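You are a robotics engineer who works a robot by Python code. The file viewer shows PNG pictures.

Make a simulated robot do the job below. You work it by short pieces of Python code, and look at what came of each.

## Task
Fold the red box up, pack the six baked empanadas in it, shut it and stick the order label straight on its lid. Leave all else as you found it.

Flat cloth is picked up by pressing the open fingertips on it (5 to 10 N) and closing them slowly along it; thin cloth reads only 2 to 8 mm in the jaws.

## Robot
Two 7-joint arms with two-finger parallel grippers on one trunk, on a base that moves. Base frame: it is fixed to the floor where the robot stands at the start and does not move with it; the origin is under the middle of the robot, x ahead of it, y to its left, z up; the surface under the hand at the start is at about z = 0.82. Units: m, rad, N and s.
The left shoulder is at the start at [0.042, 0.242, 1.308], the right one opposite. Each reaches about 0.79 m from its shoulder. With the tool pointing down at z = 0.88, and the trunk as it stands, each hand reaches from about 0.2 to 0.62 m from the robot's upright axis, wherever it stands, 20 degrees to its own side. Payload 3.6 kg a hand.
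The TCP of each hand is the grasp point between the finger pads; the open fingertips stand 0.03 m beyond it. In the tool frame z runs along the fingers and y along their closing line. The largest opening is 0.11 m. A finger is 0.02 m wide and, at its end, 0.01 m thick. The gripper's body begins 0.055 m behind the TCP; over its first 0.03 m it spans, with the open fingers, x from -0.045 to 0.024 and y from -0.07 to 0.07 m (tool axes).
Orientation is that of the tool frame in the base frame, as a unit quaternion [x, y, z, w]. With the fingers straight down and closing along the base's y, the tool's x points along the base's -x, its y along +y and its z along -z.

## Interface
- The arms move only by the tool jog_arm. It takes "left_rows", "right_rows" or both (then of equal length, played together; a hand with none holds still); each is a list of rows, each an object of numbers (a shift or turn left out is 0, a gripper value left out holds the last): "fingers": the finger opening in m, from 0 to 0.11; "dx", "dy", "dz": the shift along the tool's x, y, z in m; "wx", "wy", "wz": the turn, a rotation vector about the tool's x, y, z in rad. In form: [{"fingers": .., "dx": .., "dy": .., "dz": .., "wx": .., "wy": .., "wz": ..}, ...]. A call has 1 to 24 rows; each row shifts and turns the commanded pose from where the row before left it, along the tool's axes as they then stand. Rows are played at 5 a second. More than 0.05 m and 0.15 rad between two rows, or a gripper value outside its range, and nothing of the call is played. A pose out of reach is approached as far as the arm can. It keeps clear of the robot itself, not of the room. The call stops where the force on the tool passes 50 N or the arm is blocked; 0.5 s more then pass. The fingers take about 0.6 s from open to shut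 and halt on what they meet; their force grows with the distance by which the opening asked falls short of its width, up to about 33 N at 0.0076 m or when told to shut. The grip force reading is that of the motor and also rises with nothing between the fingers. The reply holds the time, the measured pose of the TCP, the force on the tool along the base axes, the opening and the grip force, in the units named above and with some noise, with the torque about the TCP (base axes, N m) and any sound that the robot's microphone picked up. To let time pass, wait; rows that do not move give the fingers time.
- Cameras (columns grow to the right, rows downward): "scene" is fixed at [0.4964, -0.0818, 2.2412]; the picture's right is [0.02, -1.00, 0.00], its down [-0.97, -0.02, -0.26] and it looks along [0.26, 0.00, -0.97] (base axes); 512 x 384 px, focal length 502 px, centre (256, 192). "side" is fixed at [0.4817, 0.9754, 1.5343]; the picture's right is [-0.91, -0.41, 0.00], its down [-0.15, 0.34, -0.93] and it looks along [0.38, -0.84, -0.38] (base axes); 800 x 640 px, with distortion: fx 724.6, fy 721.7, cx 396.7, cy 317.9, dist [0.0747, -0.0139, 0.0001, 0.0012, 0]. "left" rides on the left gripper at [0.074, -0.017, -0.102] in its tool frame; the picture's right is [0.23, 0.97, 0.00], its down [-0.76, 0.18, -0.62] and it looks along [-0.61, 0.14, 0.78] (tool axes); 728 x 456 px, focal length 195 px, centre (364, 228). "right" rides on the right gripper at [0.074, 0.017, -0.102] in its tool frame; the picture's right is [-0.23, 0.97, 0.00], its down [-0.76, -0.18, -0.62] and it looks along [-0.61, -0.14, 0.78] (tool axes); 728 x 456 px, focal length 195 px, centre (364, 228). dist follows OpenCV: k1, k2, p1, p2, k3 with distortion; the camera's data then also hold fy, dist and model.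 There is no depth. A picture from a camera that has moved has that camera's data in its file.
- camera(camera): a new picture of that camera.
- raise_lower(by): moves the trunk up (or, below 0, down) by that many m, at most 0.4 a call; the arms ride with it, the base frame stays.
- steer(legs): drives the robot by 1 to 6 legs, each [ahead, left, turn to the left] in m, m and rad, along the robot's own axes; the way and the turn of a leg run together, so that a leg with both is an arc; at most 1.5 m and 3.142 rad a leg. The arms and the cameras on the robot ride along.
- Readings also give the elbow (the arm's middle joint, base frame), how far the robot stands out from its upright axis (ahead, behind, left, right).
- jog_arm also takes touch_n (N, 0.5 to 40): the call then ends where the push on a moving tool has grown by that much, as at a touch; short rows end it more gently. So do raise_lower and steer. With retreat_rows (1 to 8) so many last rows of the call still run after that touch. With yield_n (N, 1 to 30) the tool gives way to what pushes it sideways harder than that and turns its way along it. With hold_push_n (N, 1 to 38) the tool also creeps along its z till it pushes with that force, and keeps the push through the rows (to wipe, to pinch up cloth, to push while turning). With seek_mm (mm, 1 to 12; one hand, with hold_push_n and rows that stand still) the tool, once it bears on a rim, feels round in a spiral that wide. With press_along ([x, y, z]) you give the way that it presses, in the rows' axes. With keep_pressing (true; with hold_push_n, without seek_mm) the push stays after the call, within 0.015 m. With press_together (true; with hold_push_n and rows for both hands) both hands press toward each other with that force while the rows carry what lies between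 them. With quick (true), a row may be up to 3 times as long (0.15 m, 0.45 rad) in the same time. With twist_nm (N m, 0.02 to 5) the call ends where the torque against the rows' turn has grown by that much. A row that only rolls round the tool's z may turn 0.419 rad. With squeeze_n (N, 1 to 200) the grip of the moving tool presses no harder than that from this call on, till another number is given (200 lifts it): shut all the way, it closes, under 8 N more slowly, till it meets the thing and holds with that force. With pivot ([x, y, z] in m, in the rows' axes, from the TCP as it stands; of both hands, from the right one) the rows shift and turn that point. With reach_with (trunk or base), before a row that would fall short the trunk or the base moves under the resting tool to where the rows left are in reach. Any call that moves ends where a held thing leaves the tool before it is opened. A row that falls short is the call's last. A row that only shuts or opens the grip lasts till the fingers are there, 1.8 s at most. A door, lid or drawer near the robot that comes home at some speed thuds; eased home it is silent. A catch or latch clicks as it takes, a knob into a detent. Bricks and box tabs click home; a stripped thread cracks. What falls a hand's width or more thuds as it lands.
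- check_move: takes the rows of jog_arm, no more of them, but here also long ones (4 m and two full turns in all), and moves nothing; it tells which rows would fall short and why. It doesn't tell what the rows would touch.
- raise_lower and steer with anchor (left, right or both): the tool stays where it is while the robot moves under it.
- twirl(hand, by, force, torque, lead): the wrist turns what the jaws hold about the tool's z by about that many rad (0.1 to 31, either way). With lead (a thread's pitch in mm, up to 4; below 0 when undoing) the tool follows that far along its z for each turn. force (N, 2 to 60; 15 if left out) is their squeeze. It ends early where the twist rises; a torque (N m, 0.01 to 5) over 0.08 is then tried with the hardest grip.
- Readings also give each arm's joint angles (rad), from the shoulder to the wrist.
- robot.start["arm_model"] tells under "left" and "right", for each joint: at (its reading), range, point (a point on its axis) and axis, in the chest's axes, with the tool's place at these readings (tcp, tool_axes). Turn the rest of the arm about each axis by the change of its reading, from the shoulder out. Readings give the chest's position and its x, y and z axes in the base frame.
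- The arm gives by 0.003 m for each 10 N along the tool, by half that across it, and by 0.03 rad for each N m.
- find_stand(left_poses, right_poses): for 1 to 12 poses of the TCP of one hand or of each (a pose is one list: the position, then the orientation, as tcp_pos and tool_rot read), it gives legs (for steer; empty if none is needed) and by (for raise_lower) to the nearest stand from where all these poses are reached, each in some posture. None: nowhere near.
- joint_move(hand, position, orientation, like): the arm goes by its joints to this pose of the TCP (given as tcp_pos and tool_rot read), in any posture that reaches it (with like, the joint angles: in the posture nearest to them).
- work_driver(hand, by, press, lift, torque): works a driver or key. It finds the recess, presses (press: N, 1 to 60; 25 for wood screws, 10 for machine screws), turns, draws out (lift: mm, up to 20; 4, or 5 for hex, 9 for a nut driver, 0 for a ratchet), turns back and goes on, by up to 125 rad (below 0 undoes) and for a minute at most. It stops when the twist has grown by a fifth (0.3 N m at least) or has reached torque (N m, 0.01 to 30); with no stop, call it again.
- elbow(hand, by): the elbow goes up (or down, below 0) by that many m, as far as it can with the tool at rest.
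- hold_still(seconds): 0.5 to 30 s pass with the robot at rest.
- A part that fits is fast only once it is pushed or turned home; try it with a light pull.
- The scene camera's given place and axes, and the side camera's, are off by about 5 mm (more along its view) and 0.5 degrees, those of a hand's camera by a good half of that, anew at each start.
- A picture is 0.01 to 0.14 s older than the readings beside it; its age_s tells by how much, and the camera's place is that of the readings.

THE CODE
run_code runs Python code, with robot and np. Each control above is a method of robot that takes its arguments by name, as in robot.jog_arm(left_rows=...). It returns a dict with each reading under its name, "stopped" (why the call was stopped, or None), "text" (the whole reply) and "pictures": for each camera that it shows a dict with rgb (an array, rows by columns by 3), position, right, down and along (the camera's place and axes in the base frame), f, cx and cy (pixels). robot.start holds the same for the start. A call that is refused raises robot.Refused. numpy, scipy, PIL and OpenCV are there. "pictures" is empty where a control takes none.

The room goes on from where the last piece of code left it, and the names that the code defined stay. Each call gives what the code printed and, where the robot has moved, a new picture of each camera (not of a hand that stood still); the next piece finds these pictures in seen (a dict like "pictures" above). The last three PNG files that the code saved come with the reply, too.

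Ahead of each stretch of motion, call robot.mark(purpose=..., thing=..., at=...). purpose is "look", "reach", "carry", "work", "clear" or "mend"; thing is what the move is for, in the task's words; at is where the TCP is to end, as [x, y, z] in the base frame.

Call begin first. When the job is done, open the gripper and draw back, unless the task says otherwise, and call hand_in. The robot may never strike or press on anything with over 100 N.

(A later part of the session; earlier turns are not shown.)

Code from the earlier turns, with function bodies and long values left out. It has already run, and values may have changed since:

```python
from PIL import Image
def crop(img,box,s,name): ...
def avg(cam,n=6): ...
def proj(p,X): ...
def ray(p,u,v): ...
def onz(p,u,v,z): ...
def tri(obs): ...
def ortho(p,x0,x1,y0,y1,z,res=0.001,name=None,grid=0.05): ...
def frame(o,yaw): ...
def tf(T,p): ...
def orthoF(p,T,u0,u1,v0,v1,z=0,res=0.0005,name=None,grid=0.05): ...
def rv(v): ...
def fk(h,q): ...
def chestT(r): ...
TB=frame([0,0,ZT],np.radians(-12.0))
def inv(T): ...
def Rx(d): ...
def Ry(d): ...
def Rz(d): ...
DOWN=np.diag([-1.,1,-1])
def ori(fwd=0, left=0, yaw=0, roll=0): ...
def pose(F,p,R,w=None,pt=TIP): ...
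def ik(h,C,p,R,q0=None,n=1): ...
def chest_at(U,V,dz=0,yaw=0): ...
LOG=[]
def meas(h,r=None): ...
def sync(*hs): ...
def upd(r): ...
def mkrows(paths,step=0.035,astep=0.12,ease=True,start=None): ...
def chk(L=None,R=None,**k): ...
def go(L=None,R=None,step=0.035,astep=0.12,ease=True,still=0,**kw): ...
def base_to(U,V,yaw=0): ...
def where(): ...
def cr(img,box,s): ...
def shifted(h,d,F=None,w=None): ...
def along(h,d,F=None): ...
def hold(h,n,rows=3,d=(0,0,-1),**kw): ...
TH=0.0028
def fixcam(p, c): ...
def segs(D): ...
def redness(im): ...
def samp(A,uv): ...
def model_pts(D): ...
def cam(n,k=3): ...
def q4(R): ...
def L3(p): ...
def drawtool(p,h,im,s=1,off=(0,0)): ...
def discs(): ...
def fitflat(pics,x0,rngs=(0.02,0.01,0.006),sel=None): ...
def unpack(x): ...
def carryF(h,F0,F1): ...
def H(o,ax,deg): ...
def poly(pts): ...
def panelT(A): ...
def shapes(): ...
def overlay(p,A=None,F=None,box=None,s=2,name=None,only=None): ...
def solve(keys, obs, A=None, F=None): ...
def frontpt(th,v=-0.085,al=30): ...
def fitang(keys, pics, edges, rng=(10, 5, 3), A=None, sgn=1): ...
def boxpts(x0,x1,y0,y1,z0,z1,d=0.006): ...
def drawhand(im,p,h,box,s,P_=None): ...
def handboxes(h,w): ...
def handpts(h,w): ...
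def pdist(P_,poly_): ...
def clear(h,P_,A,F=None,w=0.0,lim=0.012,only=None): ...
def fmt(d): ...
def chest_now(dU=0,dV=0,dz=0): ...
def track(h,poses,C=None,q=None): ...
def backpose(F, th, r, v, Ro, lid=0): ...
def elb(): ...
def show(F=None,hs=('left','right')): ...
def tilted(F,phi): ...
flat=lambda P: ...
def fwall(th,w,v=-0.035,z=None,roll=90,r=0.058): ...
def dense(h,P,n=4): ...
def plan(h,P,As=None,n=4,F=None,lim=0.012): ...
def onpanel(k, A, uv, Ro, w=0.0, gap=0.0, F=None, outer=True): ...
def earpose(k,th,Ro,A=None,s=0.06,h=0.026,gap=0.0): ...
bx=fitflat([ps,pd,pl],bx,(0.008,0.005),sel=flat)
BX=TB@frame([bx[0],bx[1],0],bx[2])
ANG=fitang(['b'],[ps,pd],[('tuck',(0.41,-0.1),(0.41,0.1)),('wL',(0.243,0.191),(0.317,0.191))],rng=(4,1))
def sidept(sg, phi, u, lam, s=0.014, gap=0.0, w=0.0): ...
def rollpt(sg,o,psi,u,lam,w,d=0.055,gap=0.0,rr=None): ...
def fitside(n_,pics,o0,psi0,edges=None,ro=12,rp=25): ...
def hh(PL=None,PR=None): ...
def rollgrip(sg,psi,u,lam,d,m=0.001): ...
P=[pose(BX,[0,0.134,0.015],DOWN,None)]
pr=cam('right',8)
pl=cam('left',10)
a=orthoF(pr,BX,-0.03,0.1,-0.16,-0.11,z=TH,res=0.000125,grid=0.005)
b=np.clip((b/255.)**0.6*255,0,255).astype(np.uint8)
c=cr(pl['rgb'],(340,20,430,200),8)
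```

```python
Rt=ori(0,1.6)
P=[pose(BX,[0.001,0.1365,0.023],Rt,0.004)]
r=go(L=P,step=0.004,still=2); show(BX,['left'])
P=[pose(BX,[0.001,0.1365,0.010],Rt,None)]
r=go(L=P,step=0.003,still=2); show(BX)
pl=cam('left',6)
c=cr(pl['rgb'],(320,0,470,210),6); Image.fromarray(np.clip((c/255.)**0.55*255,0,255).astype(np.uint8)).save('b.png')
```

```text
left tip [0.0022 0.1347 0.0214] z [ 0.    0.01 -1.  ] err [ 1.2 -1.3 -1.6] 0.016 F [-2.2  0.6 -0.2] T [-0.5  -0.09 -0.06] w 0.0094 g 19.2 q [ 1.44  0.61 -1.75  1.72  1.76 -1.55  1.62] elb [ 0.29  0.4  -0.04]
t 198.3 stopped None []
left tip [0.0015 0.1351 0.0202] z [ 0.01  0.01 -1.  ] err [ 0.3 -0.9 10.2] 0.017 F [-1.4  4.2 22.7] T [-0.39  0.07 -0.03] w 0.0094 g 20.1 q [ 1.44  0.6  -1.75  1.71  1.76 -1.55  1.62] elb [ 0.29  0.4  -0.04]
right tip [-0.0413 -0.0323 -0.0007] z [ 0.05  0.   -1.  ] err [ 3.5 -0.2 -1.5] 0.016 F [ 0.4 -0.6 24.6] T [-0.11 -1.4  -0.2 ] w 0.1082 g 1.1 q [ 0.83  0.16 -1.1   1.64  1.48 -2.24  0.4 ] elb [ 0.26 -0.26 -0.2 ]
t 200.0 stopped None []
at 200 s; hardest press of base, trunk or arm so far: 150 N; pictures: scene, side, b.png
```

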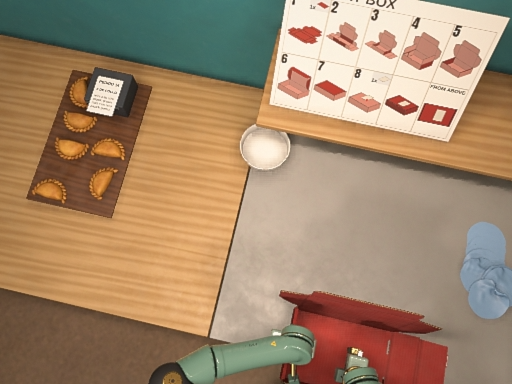

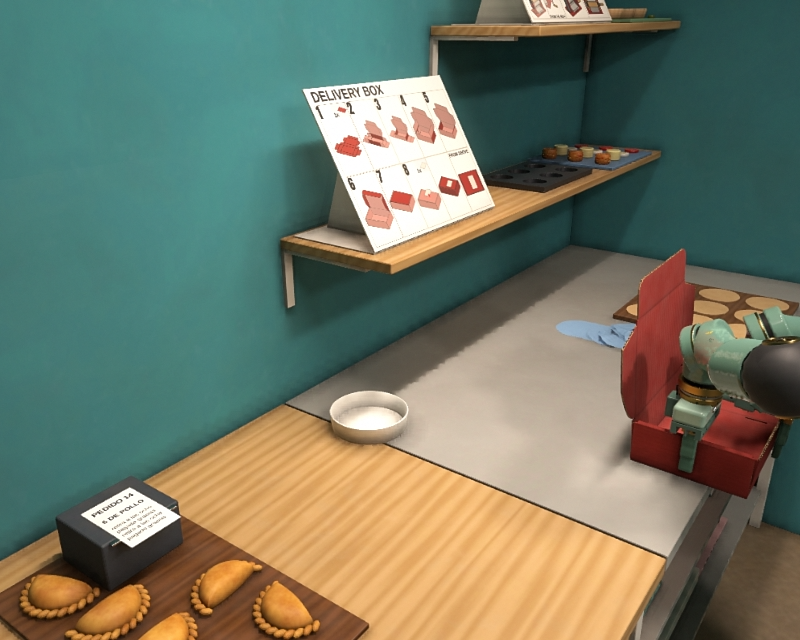

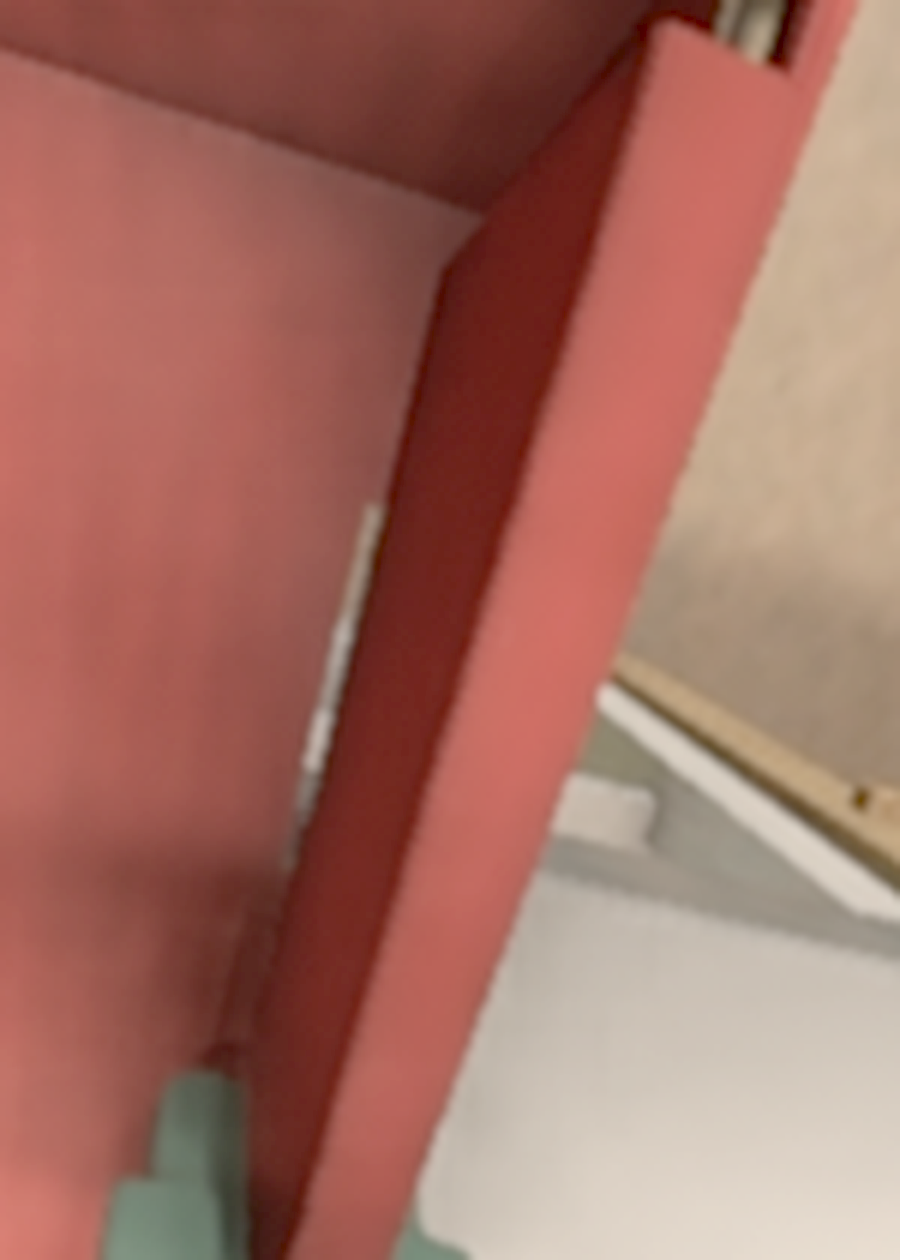

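```python
for t in LOG[-7:]:
    print([l for l in t.split('\n') if not l.startswith(('left_','right_','chest','stands out','robot x','trunk travel','left joints','right joints'))])
print([k for k in r.keys()])
pl=cam('left',12)
b=orthoF(pl,BX,-0.1,0.03,0.11,0.16,z=TH,res=0.000125,grid=0.005)
b=np.clip((b/255.)**0.6*255,0,255).astype(np.uint8); Image.fromarray(b).save('a.png')
pd=cam('side',8); Image.fromarray(cr(pd['rgb'],(610,380,790,510),7)).save('b.png')
```

```text
['t: 190.2', 'hardest press of base, trunk or arm so far: 150 N', 'stops so far: 1']
['t: 192.2', 'hardest press of base, trunk or arm so far: 150 N', 'stops so far: 1']
['t: 193.6', 'hardest press of base, trunk or arm so far: 150 N', 'stops so far: 1']
['t: 195.3', 'hardest press of base, trunk or arm so far: 150 N', 'stops so far: 1']
['t: 197.0', 'hardest press of base, trunk or arm so far: 150 N', 'stops so far: 1']
['t: 198.3', 'hardest press of base, trunk or arm so far: 150 N', 'stops so far: 1']
['t: 200.0', 'hardest press of base, trunk or arm so far: 150 N', 'stops so far: 1']
['stopped', 'text', 't', 'left_tcp_pos', 'left_tool_rot', 'left_ft_force', 'left_mean force', 'left_ft_torque', 'left_width', 'left_gripper_force', 'left_joint angles', 'left_elbow', 'right_tcp_pos', 'right_tool_rot', 'right_ft_force', 'right_mean force', 'right_still pressing with', 'right_ft_torque', 'right_width', 'right_gripper_force', 'right_joint angles', 'right_elbow', "left joints allow a turn about the tool's z of", 'trunk travel left (down, up)', 'robot x, y, heading', 'stands out', 'chest position', 'chest axes', 'hardest press of base, trunk or arm so far', 'stops so far', 'pictures']
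at 200 s; hardest press of base, trunk or arm so far: 150 N; pictures: a.png, b.png
```

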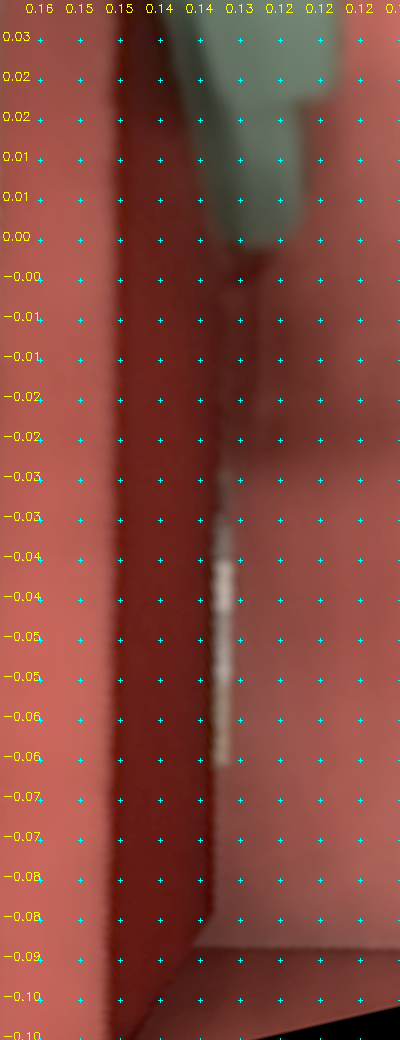

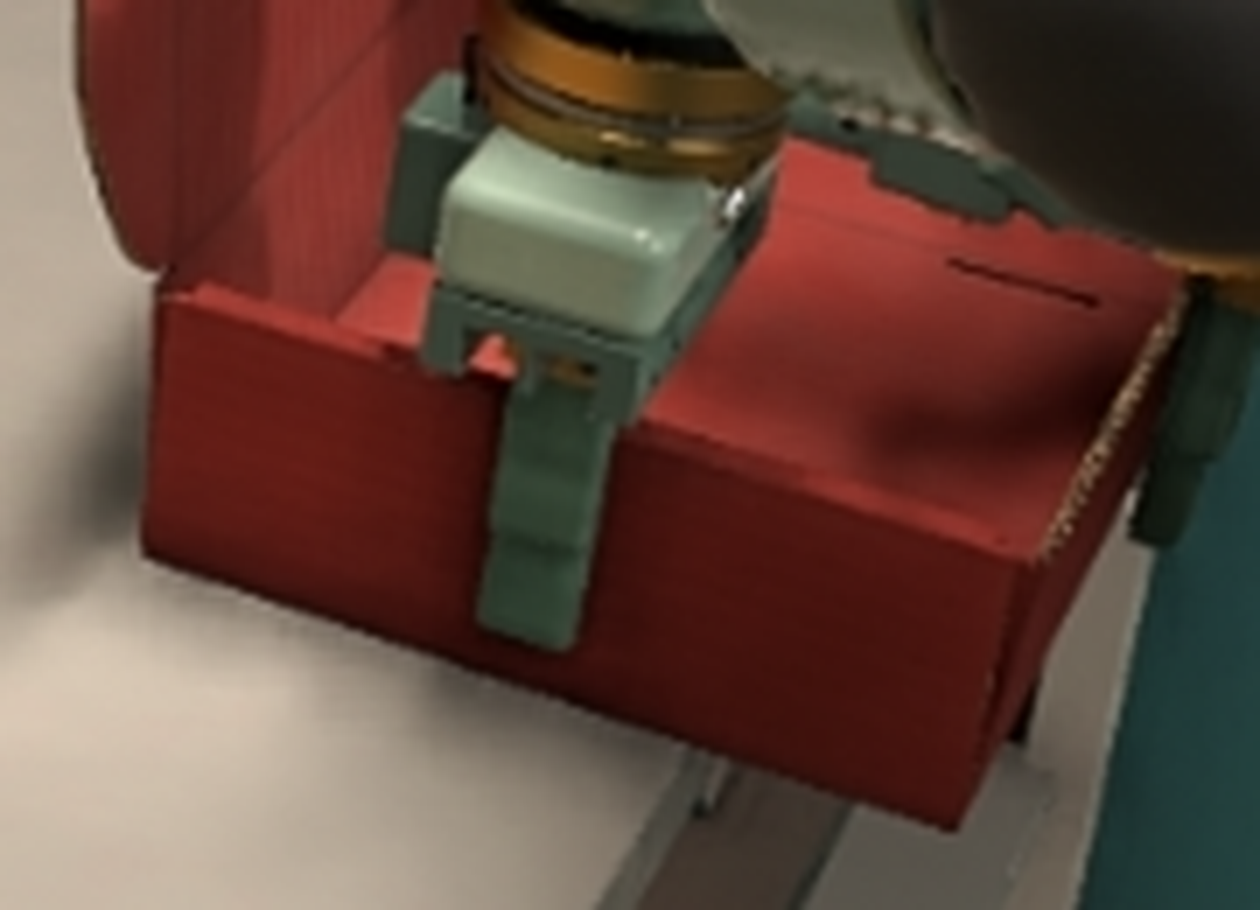

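```python
P=[pose(BX,[0.001,0.1365,0.003],Rt,0.0072)]
r=go(L=P,step=0.0025,still=3); show(BX)
pl=cam('left',8)
c=cr(pl['rgb'],(320,0,470,210),6); Image.fromarray(np.clip((c/255.)**0.55*255,0,255).astype(np.uint8)).save('b.png')
```

```text
left tip [0.0029 0.1355 0.0091] z [ 0.    0.01 -1.  ] err [ 1.9 -0.6  6.1] 0.014 F [-0.8  2.  13.1] T [-0.41 -0.   -0.03] w 0.0098 g 11.1 q [ 1.42  0.59 -1.75  1.69  1.74 -1.54  1.61] elb [ 0.29  0.4  -0.05]
right tip [-0.0413 -0.0323 -0.0007] z [ 0.05  0.   -1.  ] err [ 3.5 -0.2 -1.5] 0.016 F [-1.2 -1.3 24.3] T [-0.13 -1.4  -0.21] w 0.1081 g 0.7 q [ 0.83  0.16 -1.1   1.65  1.48 -2.25  0.41] elb [ 0.26 -0.26 -0.2 ]
t 201.7 stopped None []
at 202 s; hardest press of base, trunk or arm so far: 150 N; pictures: scene, left, side, b.png
```

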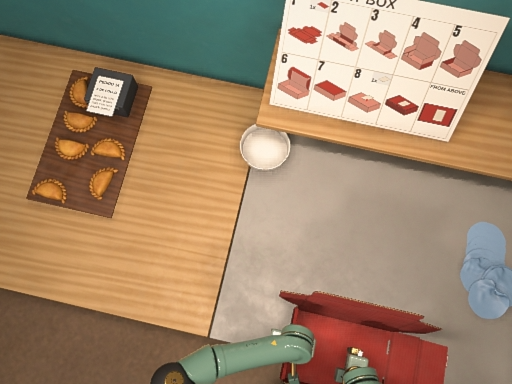

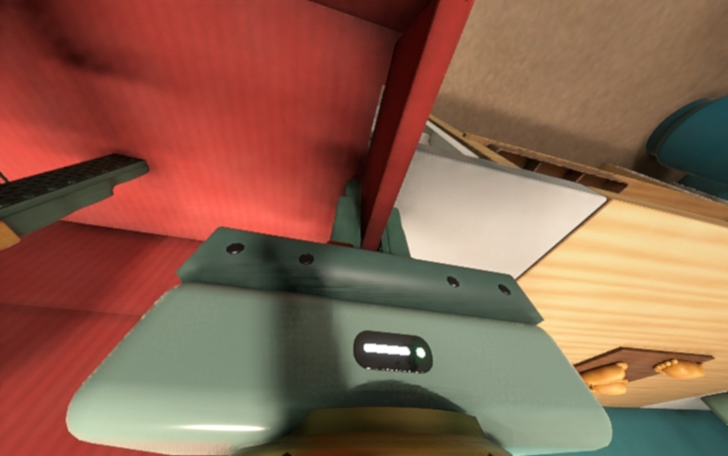

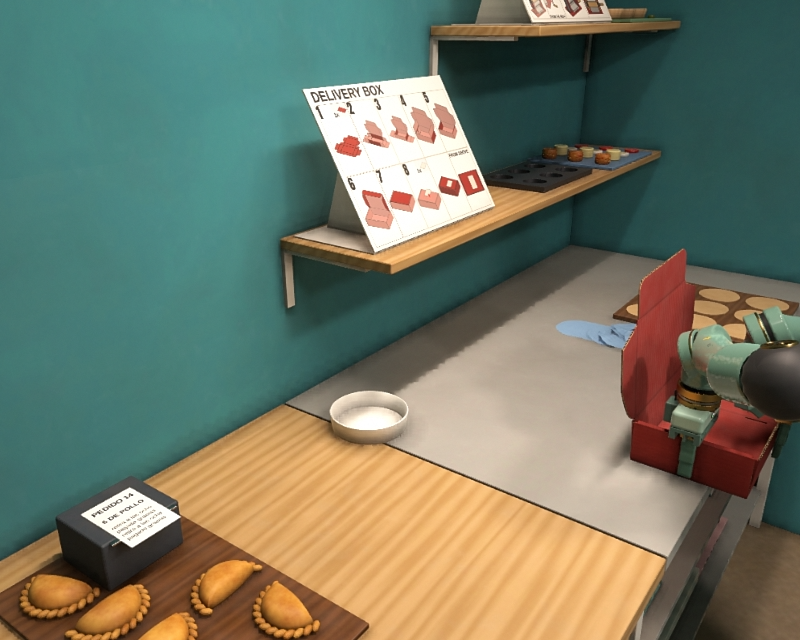

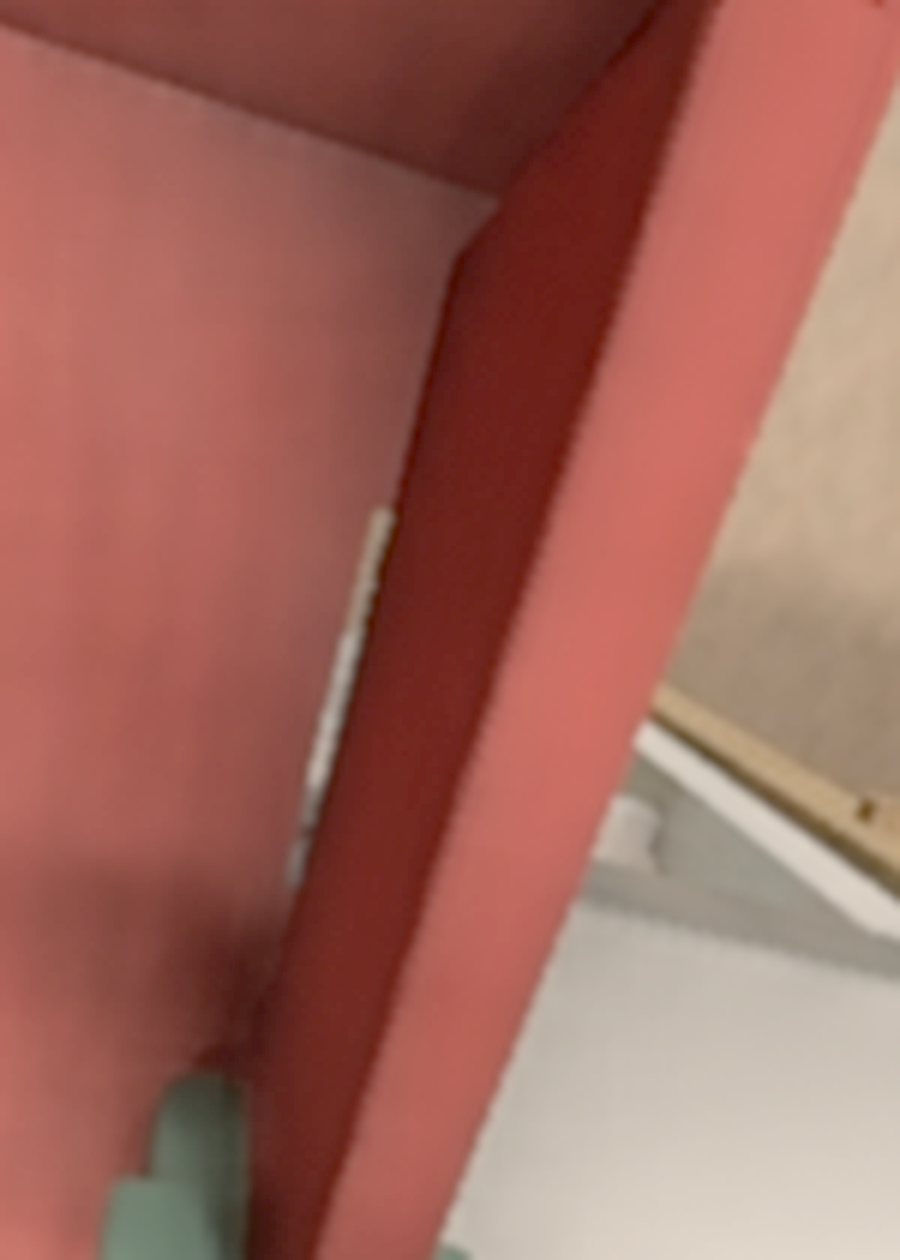

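```python
def palmpose(sg,beta,u_p,z_p,tilt=1.6,w=None,v=0.1346):
    # the palm's front edge (camera side) at (u_p, z_p) over the side wall
    return pose(BX,[u_p,sg*v,z_p],Rx(sg*tilt)@ori(beta,0),w,[0.024,0,-0.055])
P=[palmpose(1,9,-0.022,0.088),palmpose(1,18,-0.021,0.087),palmpose(1,26,-0.02,0.086)]
Q=[palmpose(1,26,-0.02,0.064)]
A={**ANG,'oL':90,'rL':90,'iL':90}
plan('left',P+Q,[A]*4); print([round(hh(x),3) for x in P])
t=chk(L=P+Q)
if 'every row' in t:
    r=go(L=P,step=0.008,astep=0.07); show(BX)
    p_,R_=meas('left'); print('palm edge',np.round(tf(inv(BX),p_+R_@np.array([0.024,0,-0.055])),4))
    pl=cam('left',6); Image.fromarray(cr(pl['rgb'],(200,0,560,260),4)).save('c.png')
```

```text
0 tip [0.015 0.137 0.008] e 0.0000 [ 1.4   0.62 -1.76  1.77  1.52 -1.49  1.7 ] elb [ 0.29  0.4  -0.05] {'fin:table': 6, 'fin:base': 3, 'fin:efL': 5, 'fin:ebL': 2, 'fin:oL': 0, 'fin:rL': 1, 'fin:iL': 0, 'body:oL': 12, 'body:rL': 8, 'body:iL': 11}
1 tip [0.028 0.137 0.014] e 0.0000 [ 1.39  0.65 -1.77  1.85  1.32 -1.46  1.8 ] elb [ 0.28  0.41 -0.05] {'fin:table': 10, 'fin:base': 7, 'fin:efL': 9, 'fin:ebL': 2, 'fin:oL': 0, 'fin:rL': 1, 'fin:iL': 0, 'body:oL': 11, 'body:rL': 7, 'body:iL': 10}
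2 tip [0.039 0.136 0.02 ] e 0.0000 [ 1.36  0.66 -1.78  1.91  1.13 -1.46  1.89] elb [ 0.28  0.41 -0.06] {'fin:ebL': 2, 'fin:oL': 0, 'fin:rL': 1, 'fin:iL': 0, 'body:oL': 10, 'body:rL': 6, 'body:iL': 9}
3 tip [ 0.039  0.136 -0.002] e 0.0001 [ 1.32  0.65 -1.79  1.86  1.07 -1.42  1.88] elb [ 0.28  0.41 -0.07] {'fin:table': 0, 'fin:base': 0, 'fin:efL': 4, 'fin:ebL': 2, 'fin:oL': 0, 'fin:rL': 1, 'fin:iL': 0, 'body:efL': 0, 'body:oL': 2, 'body:rL': 0, 'body:iL': 1, 'cam:f': 3, 'cam:efL': 6, 'cam:oL': 8, 'cam:rL': 1, 'cam:iL': 0}
[np.float64(0.065), np.float64(0.065), np.float64(0.065)]
check: every row is in reach
left tip [0.0383 0.1343 0.0186] z [ 0.42  0.01 -0.91] err [-0.1 -1.6 -1.3] 0.025 F [-5.1  3.3 -0.7] T [-0.45  0.16 -0.54] w 0.01 g 12.6 q [ 1.36  0.67 -1.77  1.91  1.13 -1.44  1.87] elb [ 0.28  0.41 -0.06]
right tip [-0.0392 -0.0316  0.0006] z [ 0.06  0.   -1.  ] err [ 5.5  0.6 -0.2] 0.019 F [ 7.1 -2.  23.6] T [-0.08 -1.53 -0.2 ] w 0.1091 g 4.0 q [ 0.83  0.16 -1.1   1.65  1.47 -2.24  0.4 ] elb [ 0.26 -0.26 -0.2 ]
t 203.7 stopped None []
palm edge [-0.0195  0.1342  0.0854]
at 204 s; hardest press of base, trunk or arm so far: 150 N; pictures: scene, right, left, side, c.png
```

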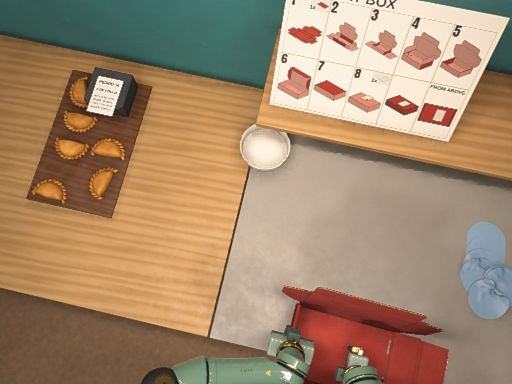

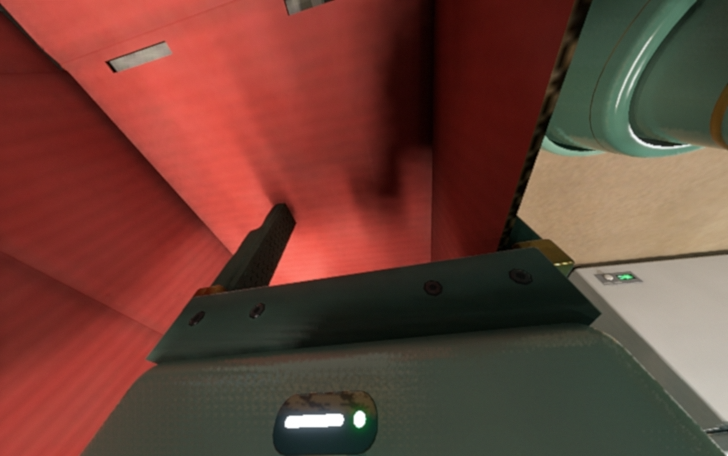

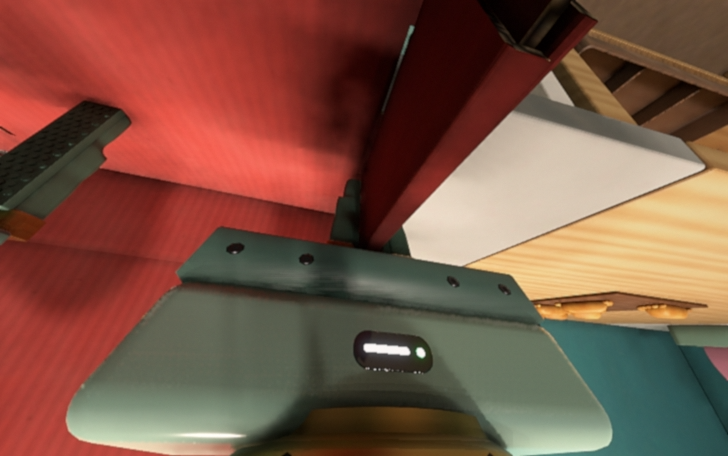

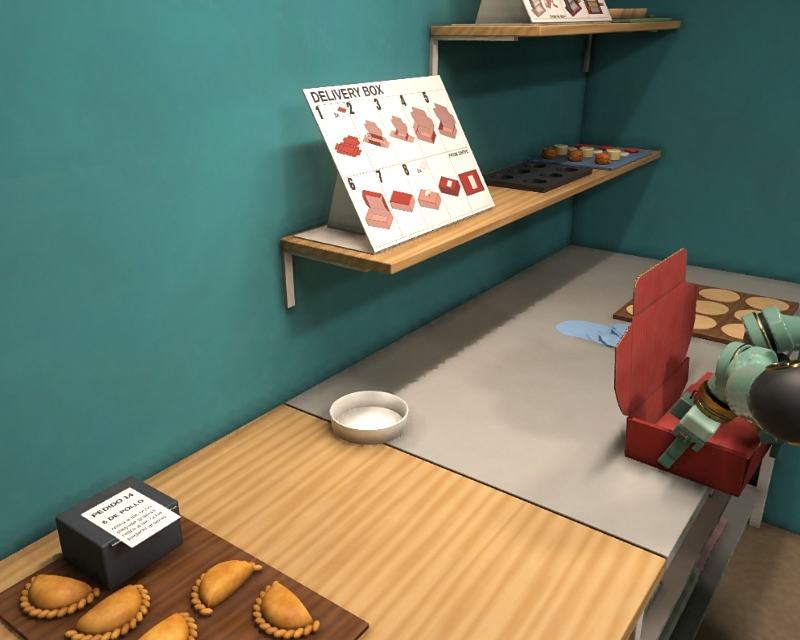

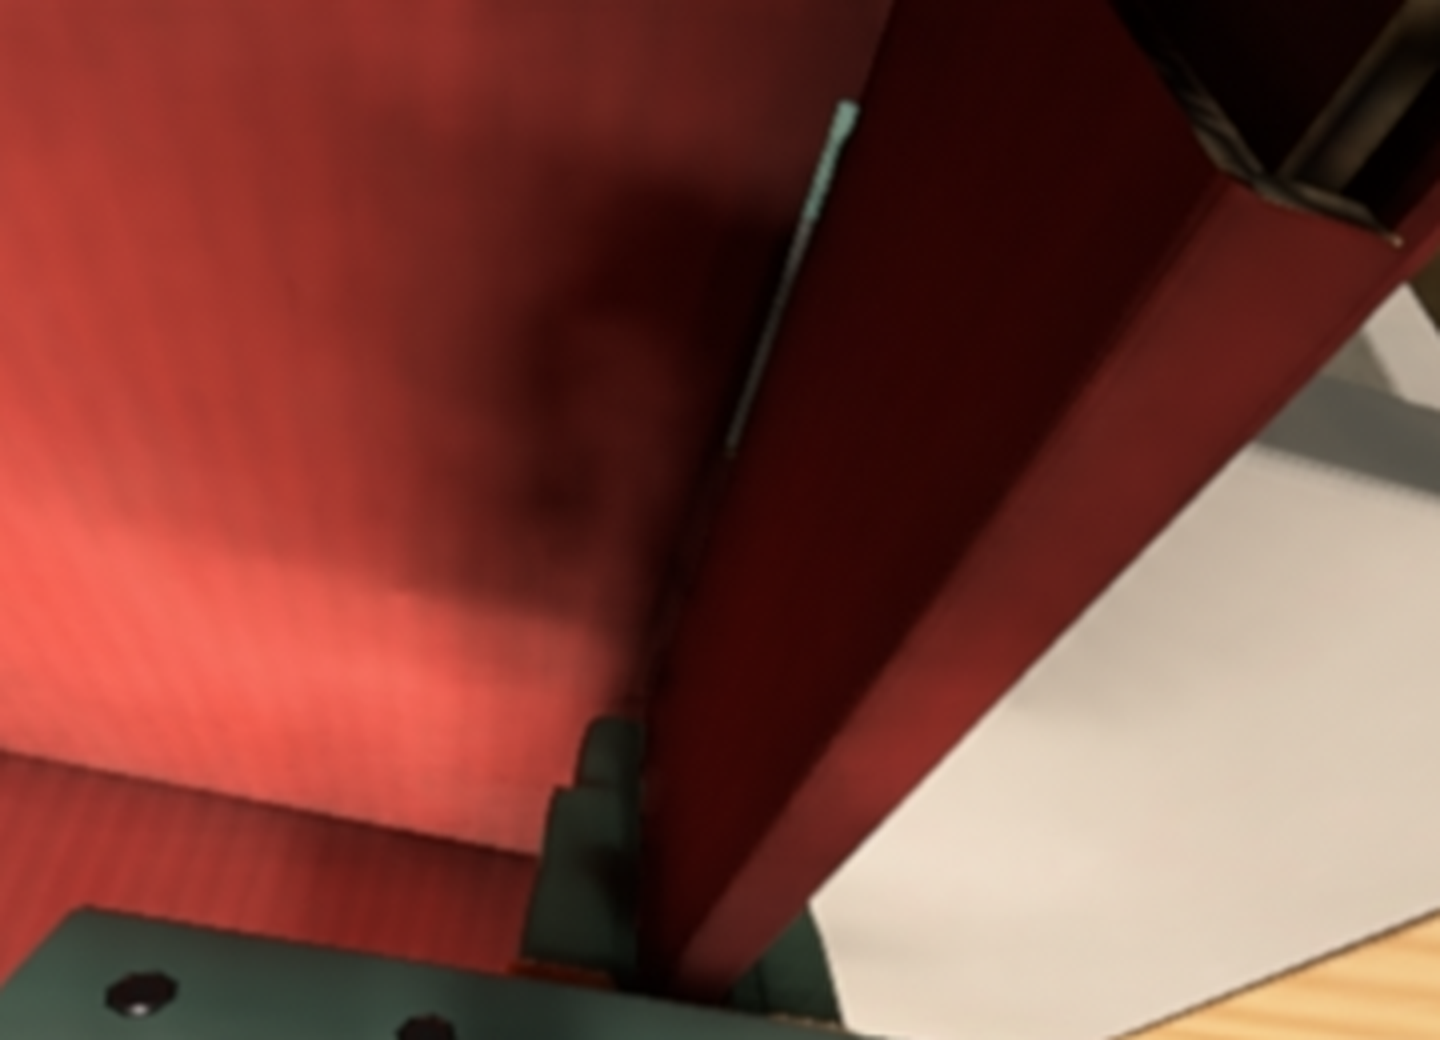

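```python
r=go(L=Q,step=0.003,ease=False,touch_n=27); show(BX)
p_,R_=meas('left'); print('palm edge',np.round(tf(inv(BX),p_+R_@np.array([0.024,0,-0.055])),4))
pl=cam('left',6); Image.fromarray(np.clip((cr(pl['rgb'],(280,0,728,260),3)/255.)**0.6*255,0,255).astype(np.uint8)).save('c.png')
```

```text
left tip [0.0395 0.1338 0.0092] z [ 0.43 -0.   -0.9 ] err [ 0.9 -1.8 11.1] 0.03 F [-2.6  4.1 23.4] T [-0.6   0.32 -0.59] w 0.0101 g 12.8 q [ 1.33  0.66 -1.77  1.88  1.09 -1.41  1.85] elb [ 0.27  0.41 -0.07]
right tip [-0.0395 -0.0319  0.0003] z [ 0.06  0.   -1.  ] err [ 5.1  0.4 -0.6] 0.022 F [ 9.7 -1.1 22.8] T [-0.06 -1.58 -0.04] w 0.1095 g 5.3 q [ 0.83  0.16 -1.1   1.64  1.46 -2.24  0.39] elb [ 0.26 -0.26 -0.2 ]
t 205.6 stopped None []
palm edge [-0.0189  0.1345  0.0754]
at 206 s; hardest press of base, trunk or arm so far: 150 N; pictures: scene, left, side, c.png
```

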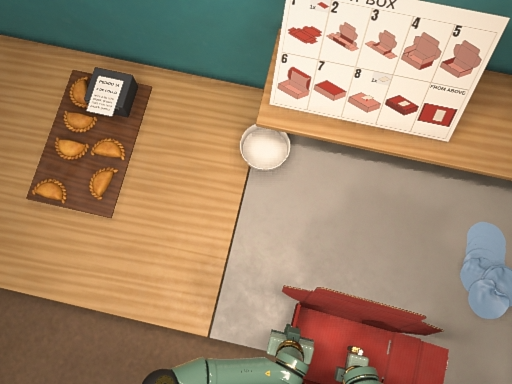

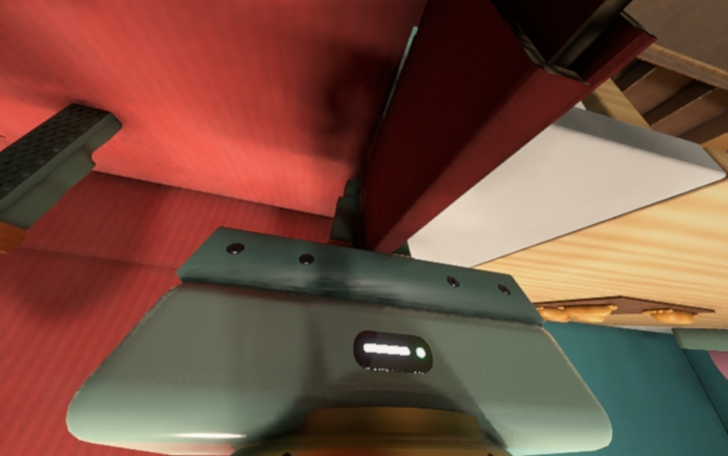

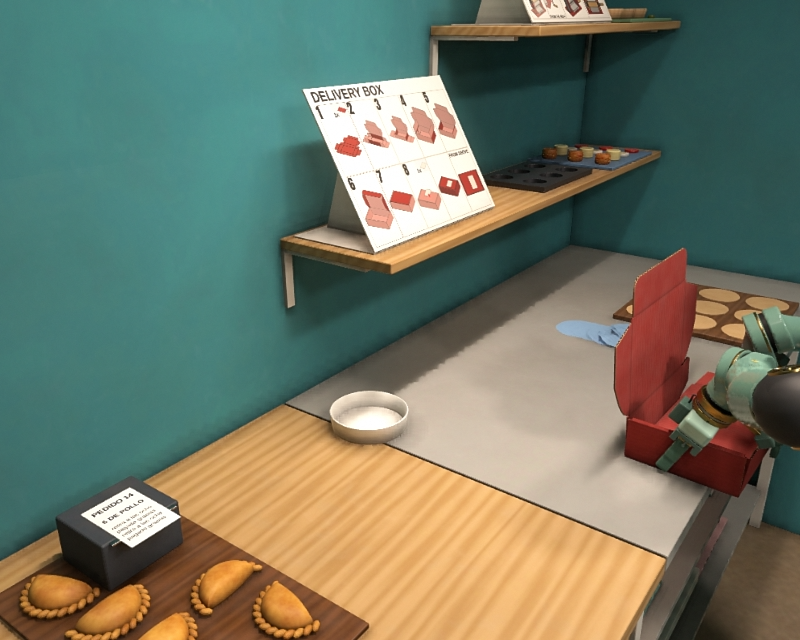

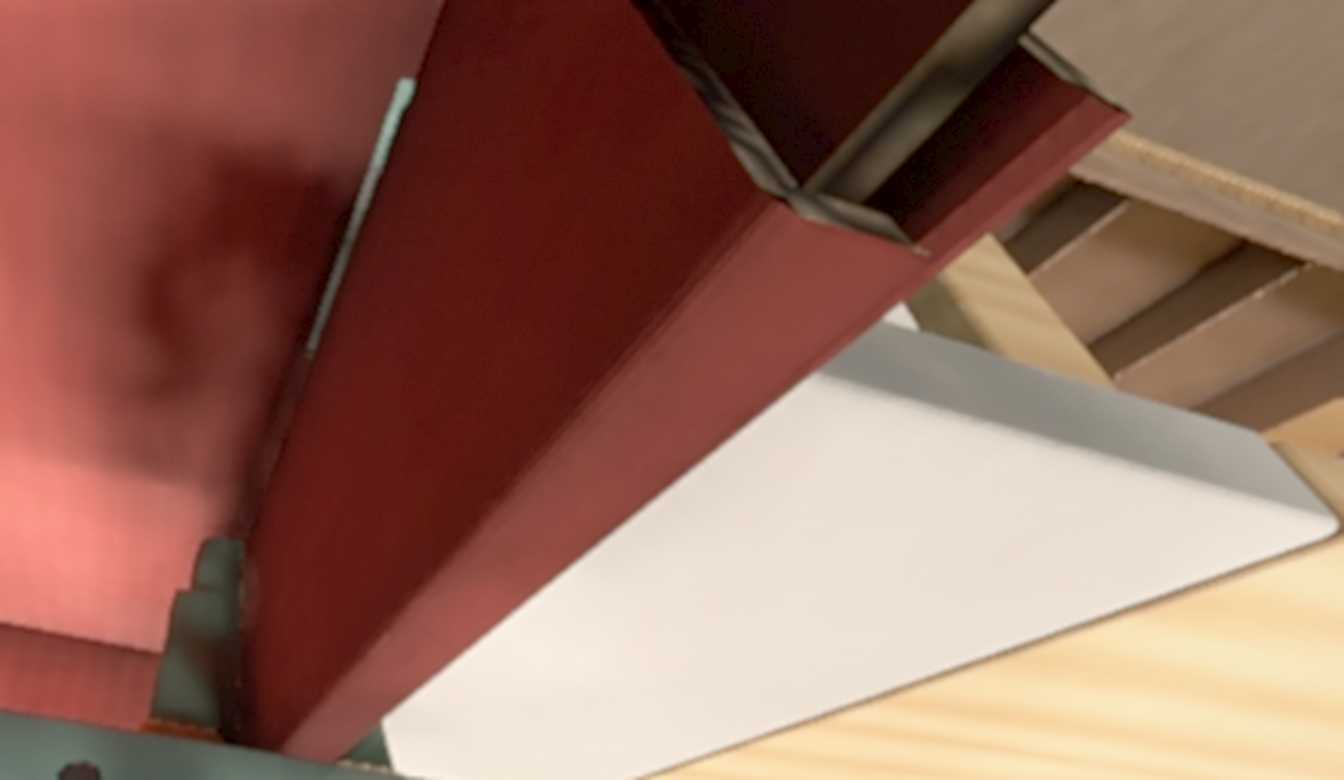

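```python
pl=cam('left',24)
b=orthoF(pl,BX,-0.065,0.0,0.12,0.145,z=TH,res=0.00005,grid=0)
Image.fromarray(np.clip((b/255.)**0.5*255,0,255).astype(np.uint8)).save('a.png')
g=(b[...,1]/255.)**2.2
for i in range(100,1300,50):
    row=g[i:i+20].mean(0); base=np.median(row); k=row.argmax(); ex=row-base
    half=np.where(ex>ex[k]/2)[0]
    print('u %.4f'%(-i*0.00005),'peak %.3f'%ex[k],'v %.4f..%.4f'%(0.145-half.max()*0.00005,0.145-half.min()*0.00005),'int(mm*)',round(ex[max(0,k-70):k+70].sum()*0.05,3))
c=cr(pl['rgb'],(360,10,440,150),10); Image.fromarray(np.clip((c/255.)**0.5*255,0,255).astype(np.uint8)).save('b.png')
print(tf(inv(BX),pl['position']))
```

```text
u -0.0050 peak 0.005 v 0.1200..0.1245 int(mm*) 0.014
u -0.0075 peak 0.003 v 0.1200..0.1253 int(mm*) 0.011
u -0.0100 peak 0.003 v 0.1200..0.1248 int(mm*) 0.009
u -0.0125 peak 0.002 v 0.1200..0.1249 int(mm*) 0.01
u -0.0150 peak 0.002 v 0.1200..0.1249 int(mm*) 0.01
u -0.0175 peak 0.002 v 0.1200..0.1257 int(mm*) 0.011
u -0.0200 peak 0.007 v 0.1333..0.1342 int(mm*) 0.006
u -0.0225 peak 0.009 v 0.1334..0.1342 int(mm*) 0.008
u -0.0250 peak 0.010 v 0.1335..0.1344 int(mm*) 0.009
u -0.0275 peak 0.011 v 0.1336..0.1346 int(mm*) 0.011
u -0.0300 peak 0.012 v 0.1337..0.1346 int(mm*) 0.012
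u -0.0325 peak 0.014 v 0.1339..0.1348 int(mm*) 0.013
u -0.0350 peak 0.009 v 0.1339..0.1348 int(mm*) 0.009
u -0.0375 peak 0.009 v 0.1341..0.1351 int(mm*) 0.009
u -0.0400 peak 0.025 v 0.1342..0.1351 int(mm*) 0.023
u -0.0425 peak 0.052 v 0.1343..0.1352 int(mm*) 0.053
u -0.0450 peak 0.060 v 0.1344..0.1353 int(mm*) 0.055
u -0.0475 peak 0.155 v 0.1346..0.1356 int(mm*) 0.146
u -0.0500 peak 0.237 v 0.1347..0.1356 int(mm*) 0.23
u -0.0525 peak 0.212 v 0.1348..0.1359 int(mm*) 0.226
u -0.0550 peak 0.047 v 0.1351..0.1361 int(mm*) 0.039
u -0.0575 peak 0.006 v 0.1200..0.1231 int(mm*) 0.02
u -0.0600 peak 0.004 v 0.1294..0.1363 int(mm*) 0.02
u -0.0625 peak 0.000 v 0.1441..0.1450 int(mm*) 0.0
[-0.08363762  0.12076563  0.09866527]
at 206 s; hardest press of base, trunk or arm so far: 150 N; pictures: a.png, b.png
```

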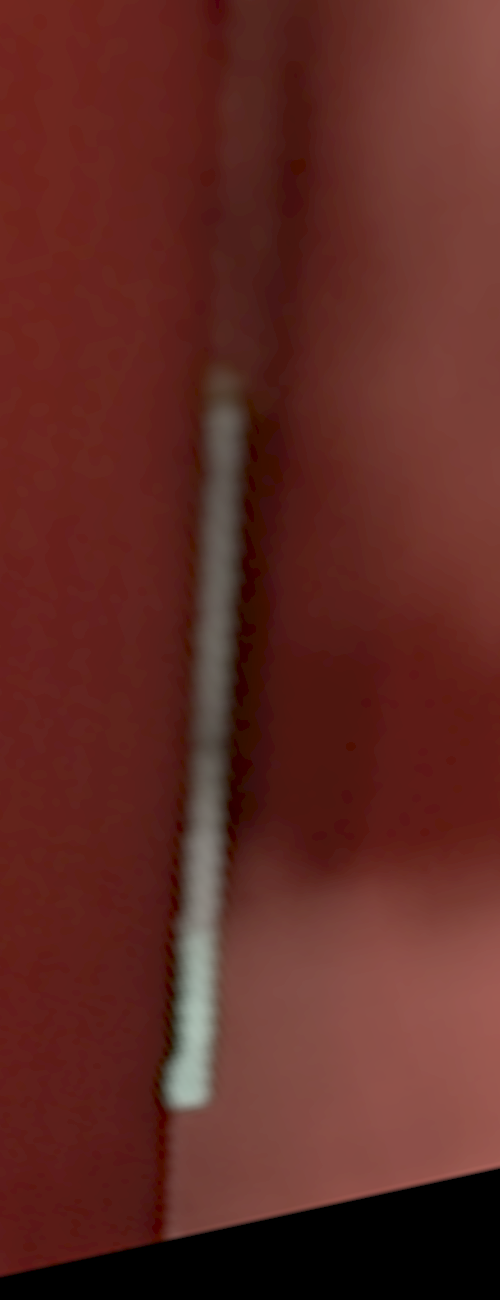

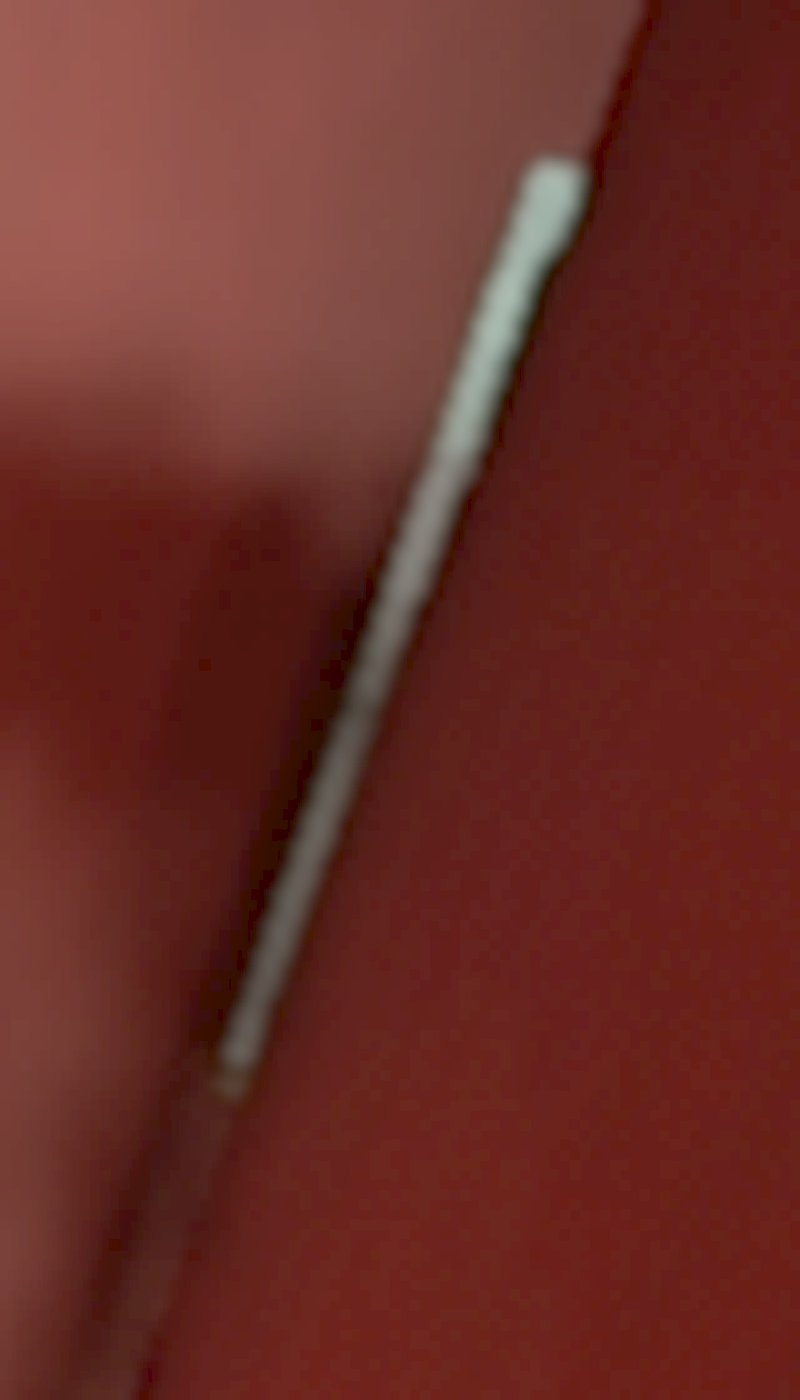

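```python
ps=cam('scene',10); pr=cam('right',10); pd=cam('side',6)
flatR=lambda P: flat(P)&(P[:,1]<0)
b2=fitflat([ps,pr],bx,(0.01,0.006),sel=flatR)
# slots seen by the hand cameras
F0=BX
b=orthoF(pr,TB,-0.03,0.14,-0.04,0.01,z=TH,res=0.000125,grid=0.01); a=orthoF(pl,TB,-0.03,0.14,0.23,0.28,z=TH,res=0.000125,grid=0.01)
Image.fromarray(np.clip((np.hstack([a,b])/255.)**0.6*255,0,255).astype(np.uint8)).save('a.png')
overlay(ps,{**ANG,'oL':90,'rL':90,'iL':90},F=TB@frame([b2[0],b2[1],0],b2[2]),box=(200,240,480,384),s=5,name='b.png');
```

```text
fit [0.0425 0.1173] -2.18 [11, 0] 0.07
at 206 s; hardest press of base, trunk or arm so far: 150 N; pictures: a.png, b.png
```

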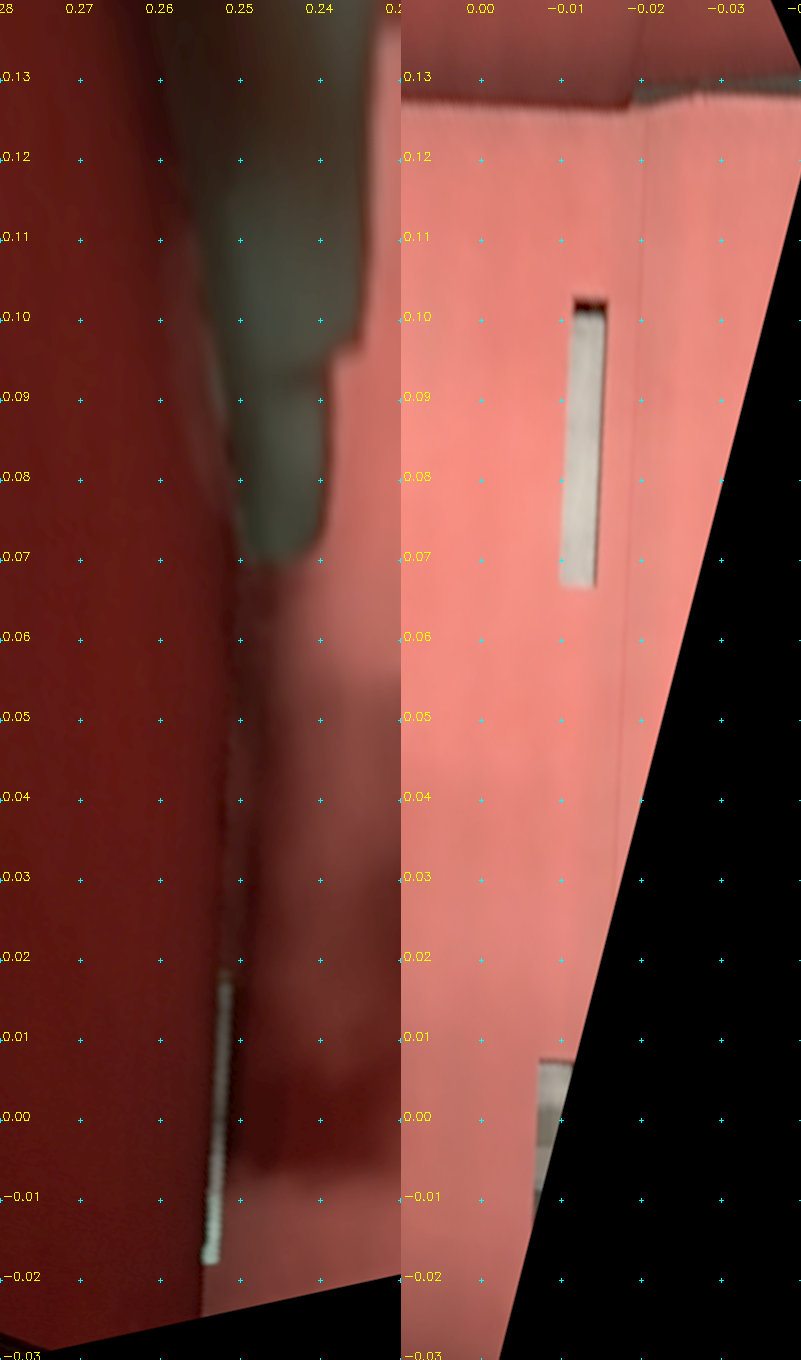

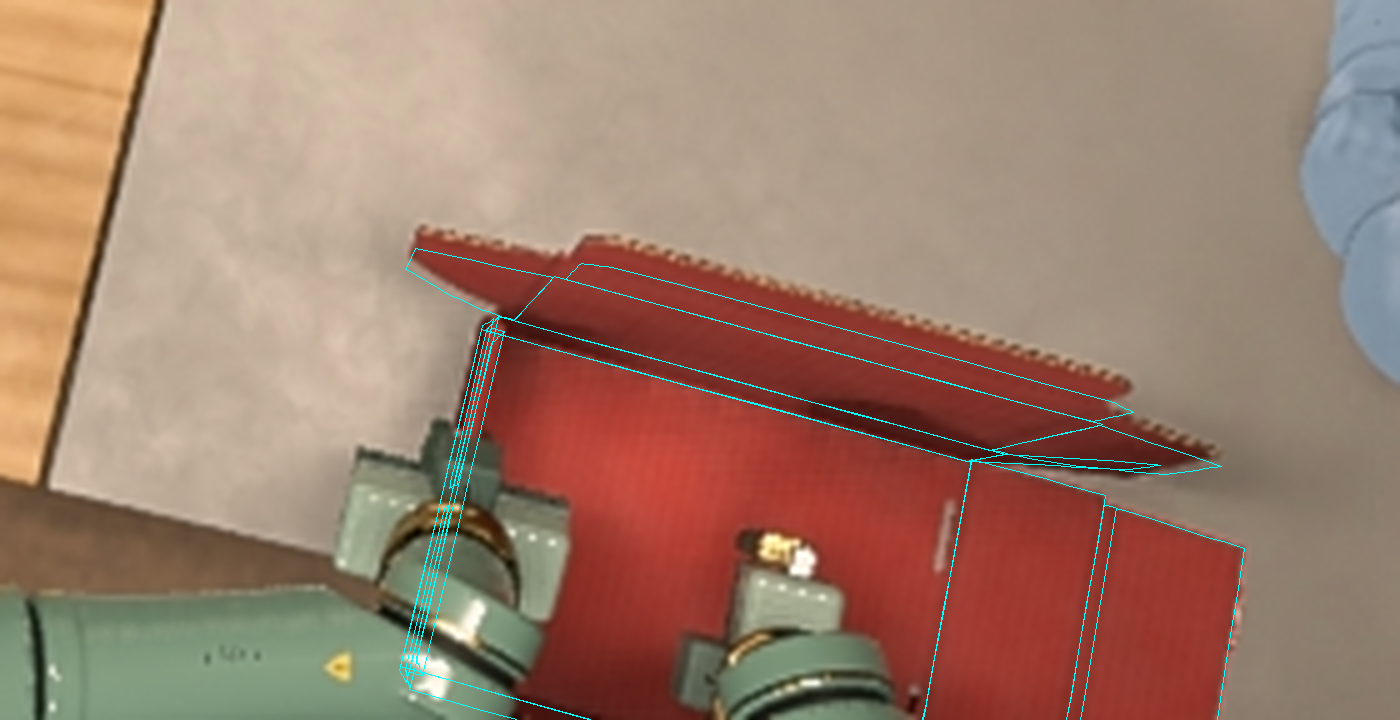

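```python
bx=np.array([0.0424,0.1185,np.radians(-2.4)]); BX=TB@frame([bx[0],bx[1],0],bx[2]); ANG.update(b=85,oL=90,rL=90,iL=90)
P=[palmpose(1,26,-0.029,0.0745,tilt=0.3,w=0.0135,v=0.1325)]
r=go(L=P,step=0.004,astep=0.03,still=3); show(BX)
p_,R_=meas('left'); print('palm edge',np.round(tf(inv(BX),p_+R_@np.array([0.024,0,-0.055])),4))
pl=cam('left',10); Image.fromarray(np.clip((cr(pl['rgb'],(280,0,728,260),3)/255.)**0.6*255,0,255).astype(np.uint8)).save('c.png')
```

```text
left tip [0.0305 0.1326 0.0093] z [ 0.43  0.01 -0.9 ] err [ 0.8 -0.3  0.8] 0.007 F [-0.8  2.6  4. ] T [-0.06  0.13 -0.04] w 0.0144 g 1.3 q [ 1.35  0.66 -1.78  1.88  1.09 -1.39  1.83] elb [ 0.28  0.41 -0.06]
right tip [-0.0429 -0.0341  0.0003] z [ 0.06  0.01 -1.  ] err [ 5.3  0.5 -0.5] 0.02 F [ 5.9 -1.4 23.4] T [-0.05 -1.54 -0.05] w 0.1092 g 4.1 q [ 0.83  0.16 -1.1   1.64  1.46 -2.24  0.39] elb [ 0.26 -0.26 -0.2 ]
t 207.0 stopped None []
palm edge [-0.0279  0.1322  0.0756]
at 207 s; hardest press of base, trunk or arm so far: 150 N; pictures: scene, left, side, c.png
```

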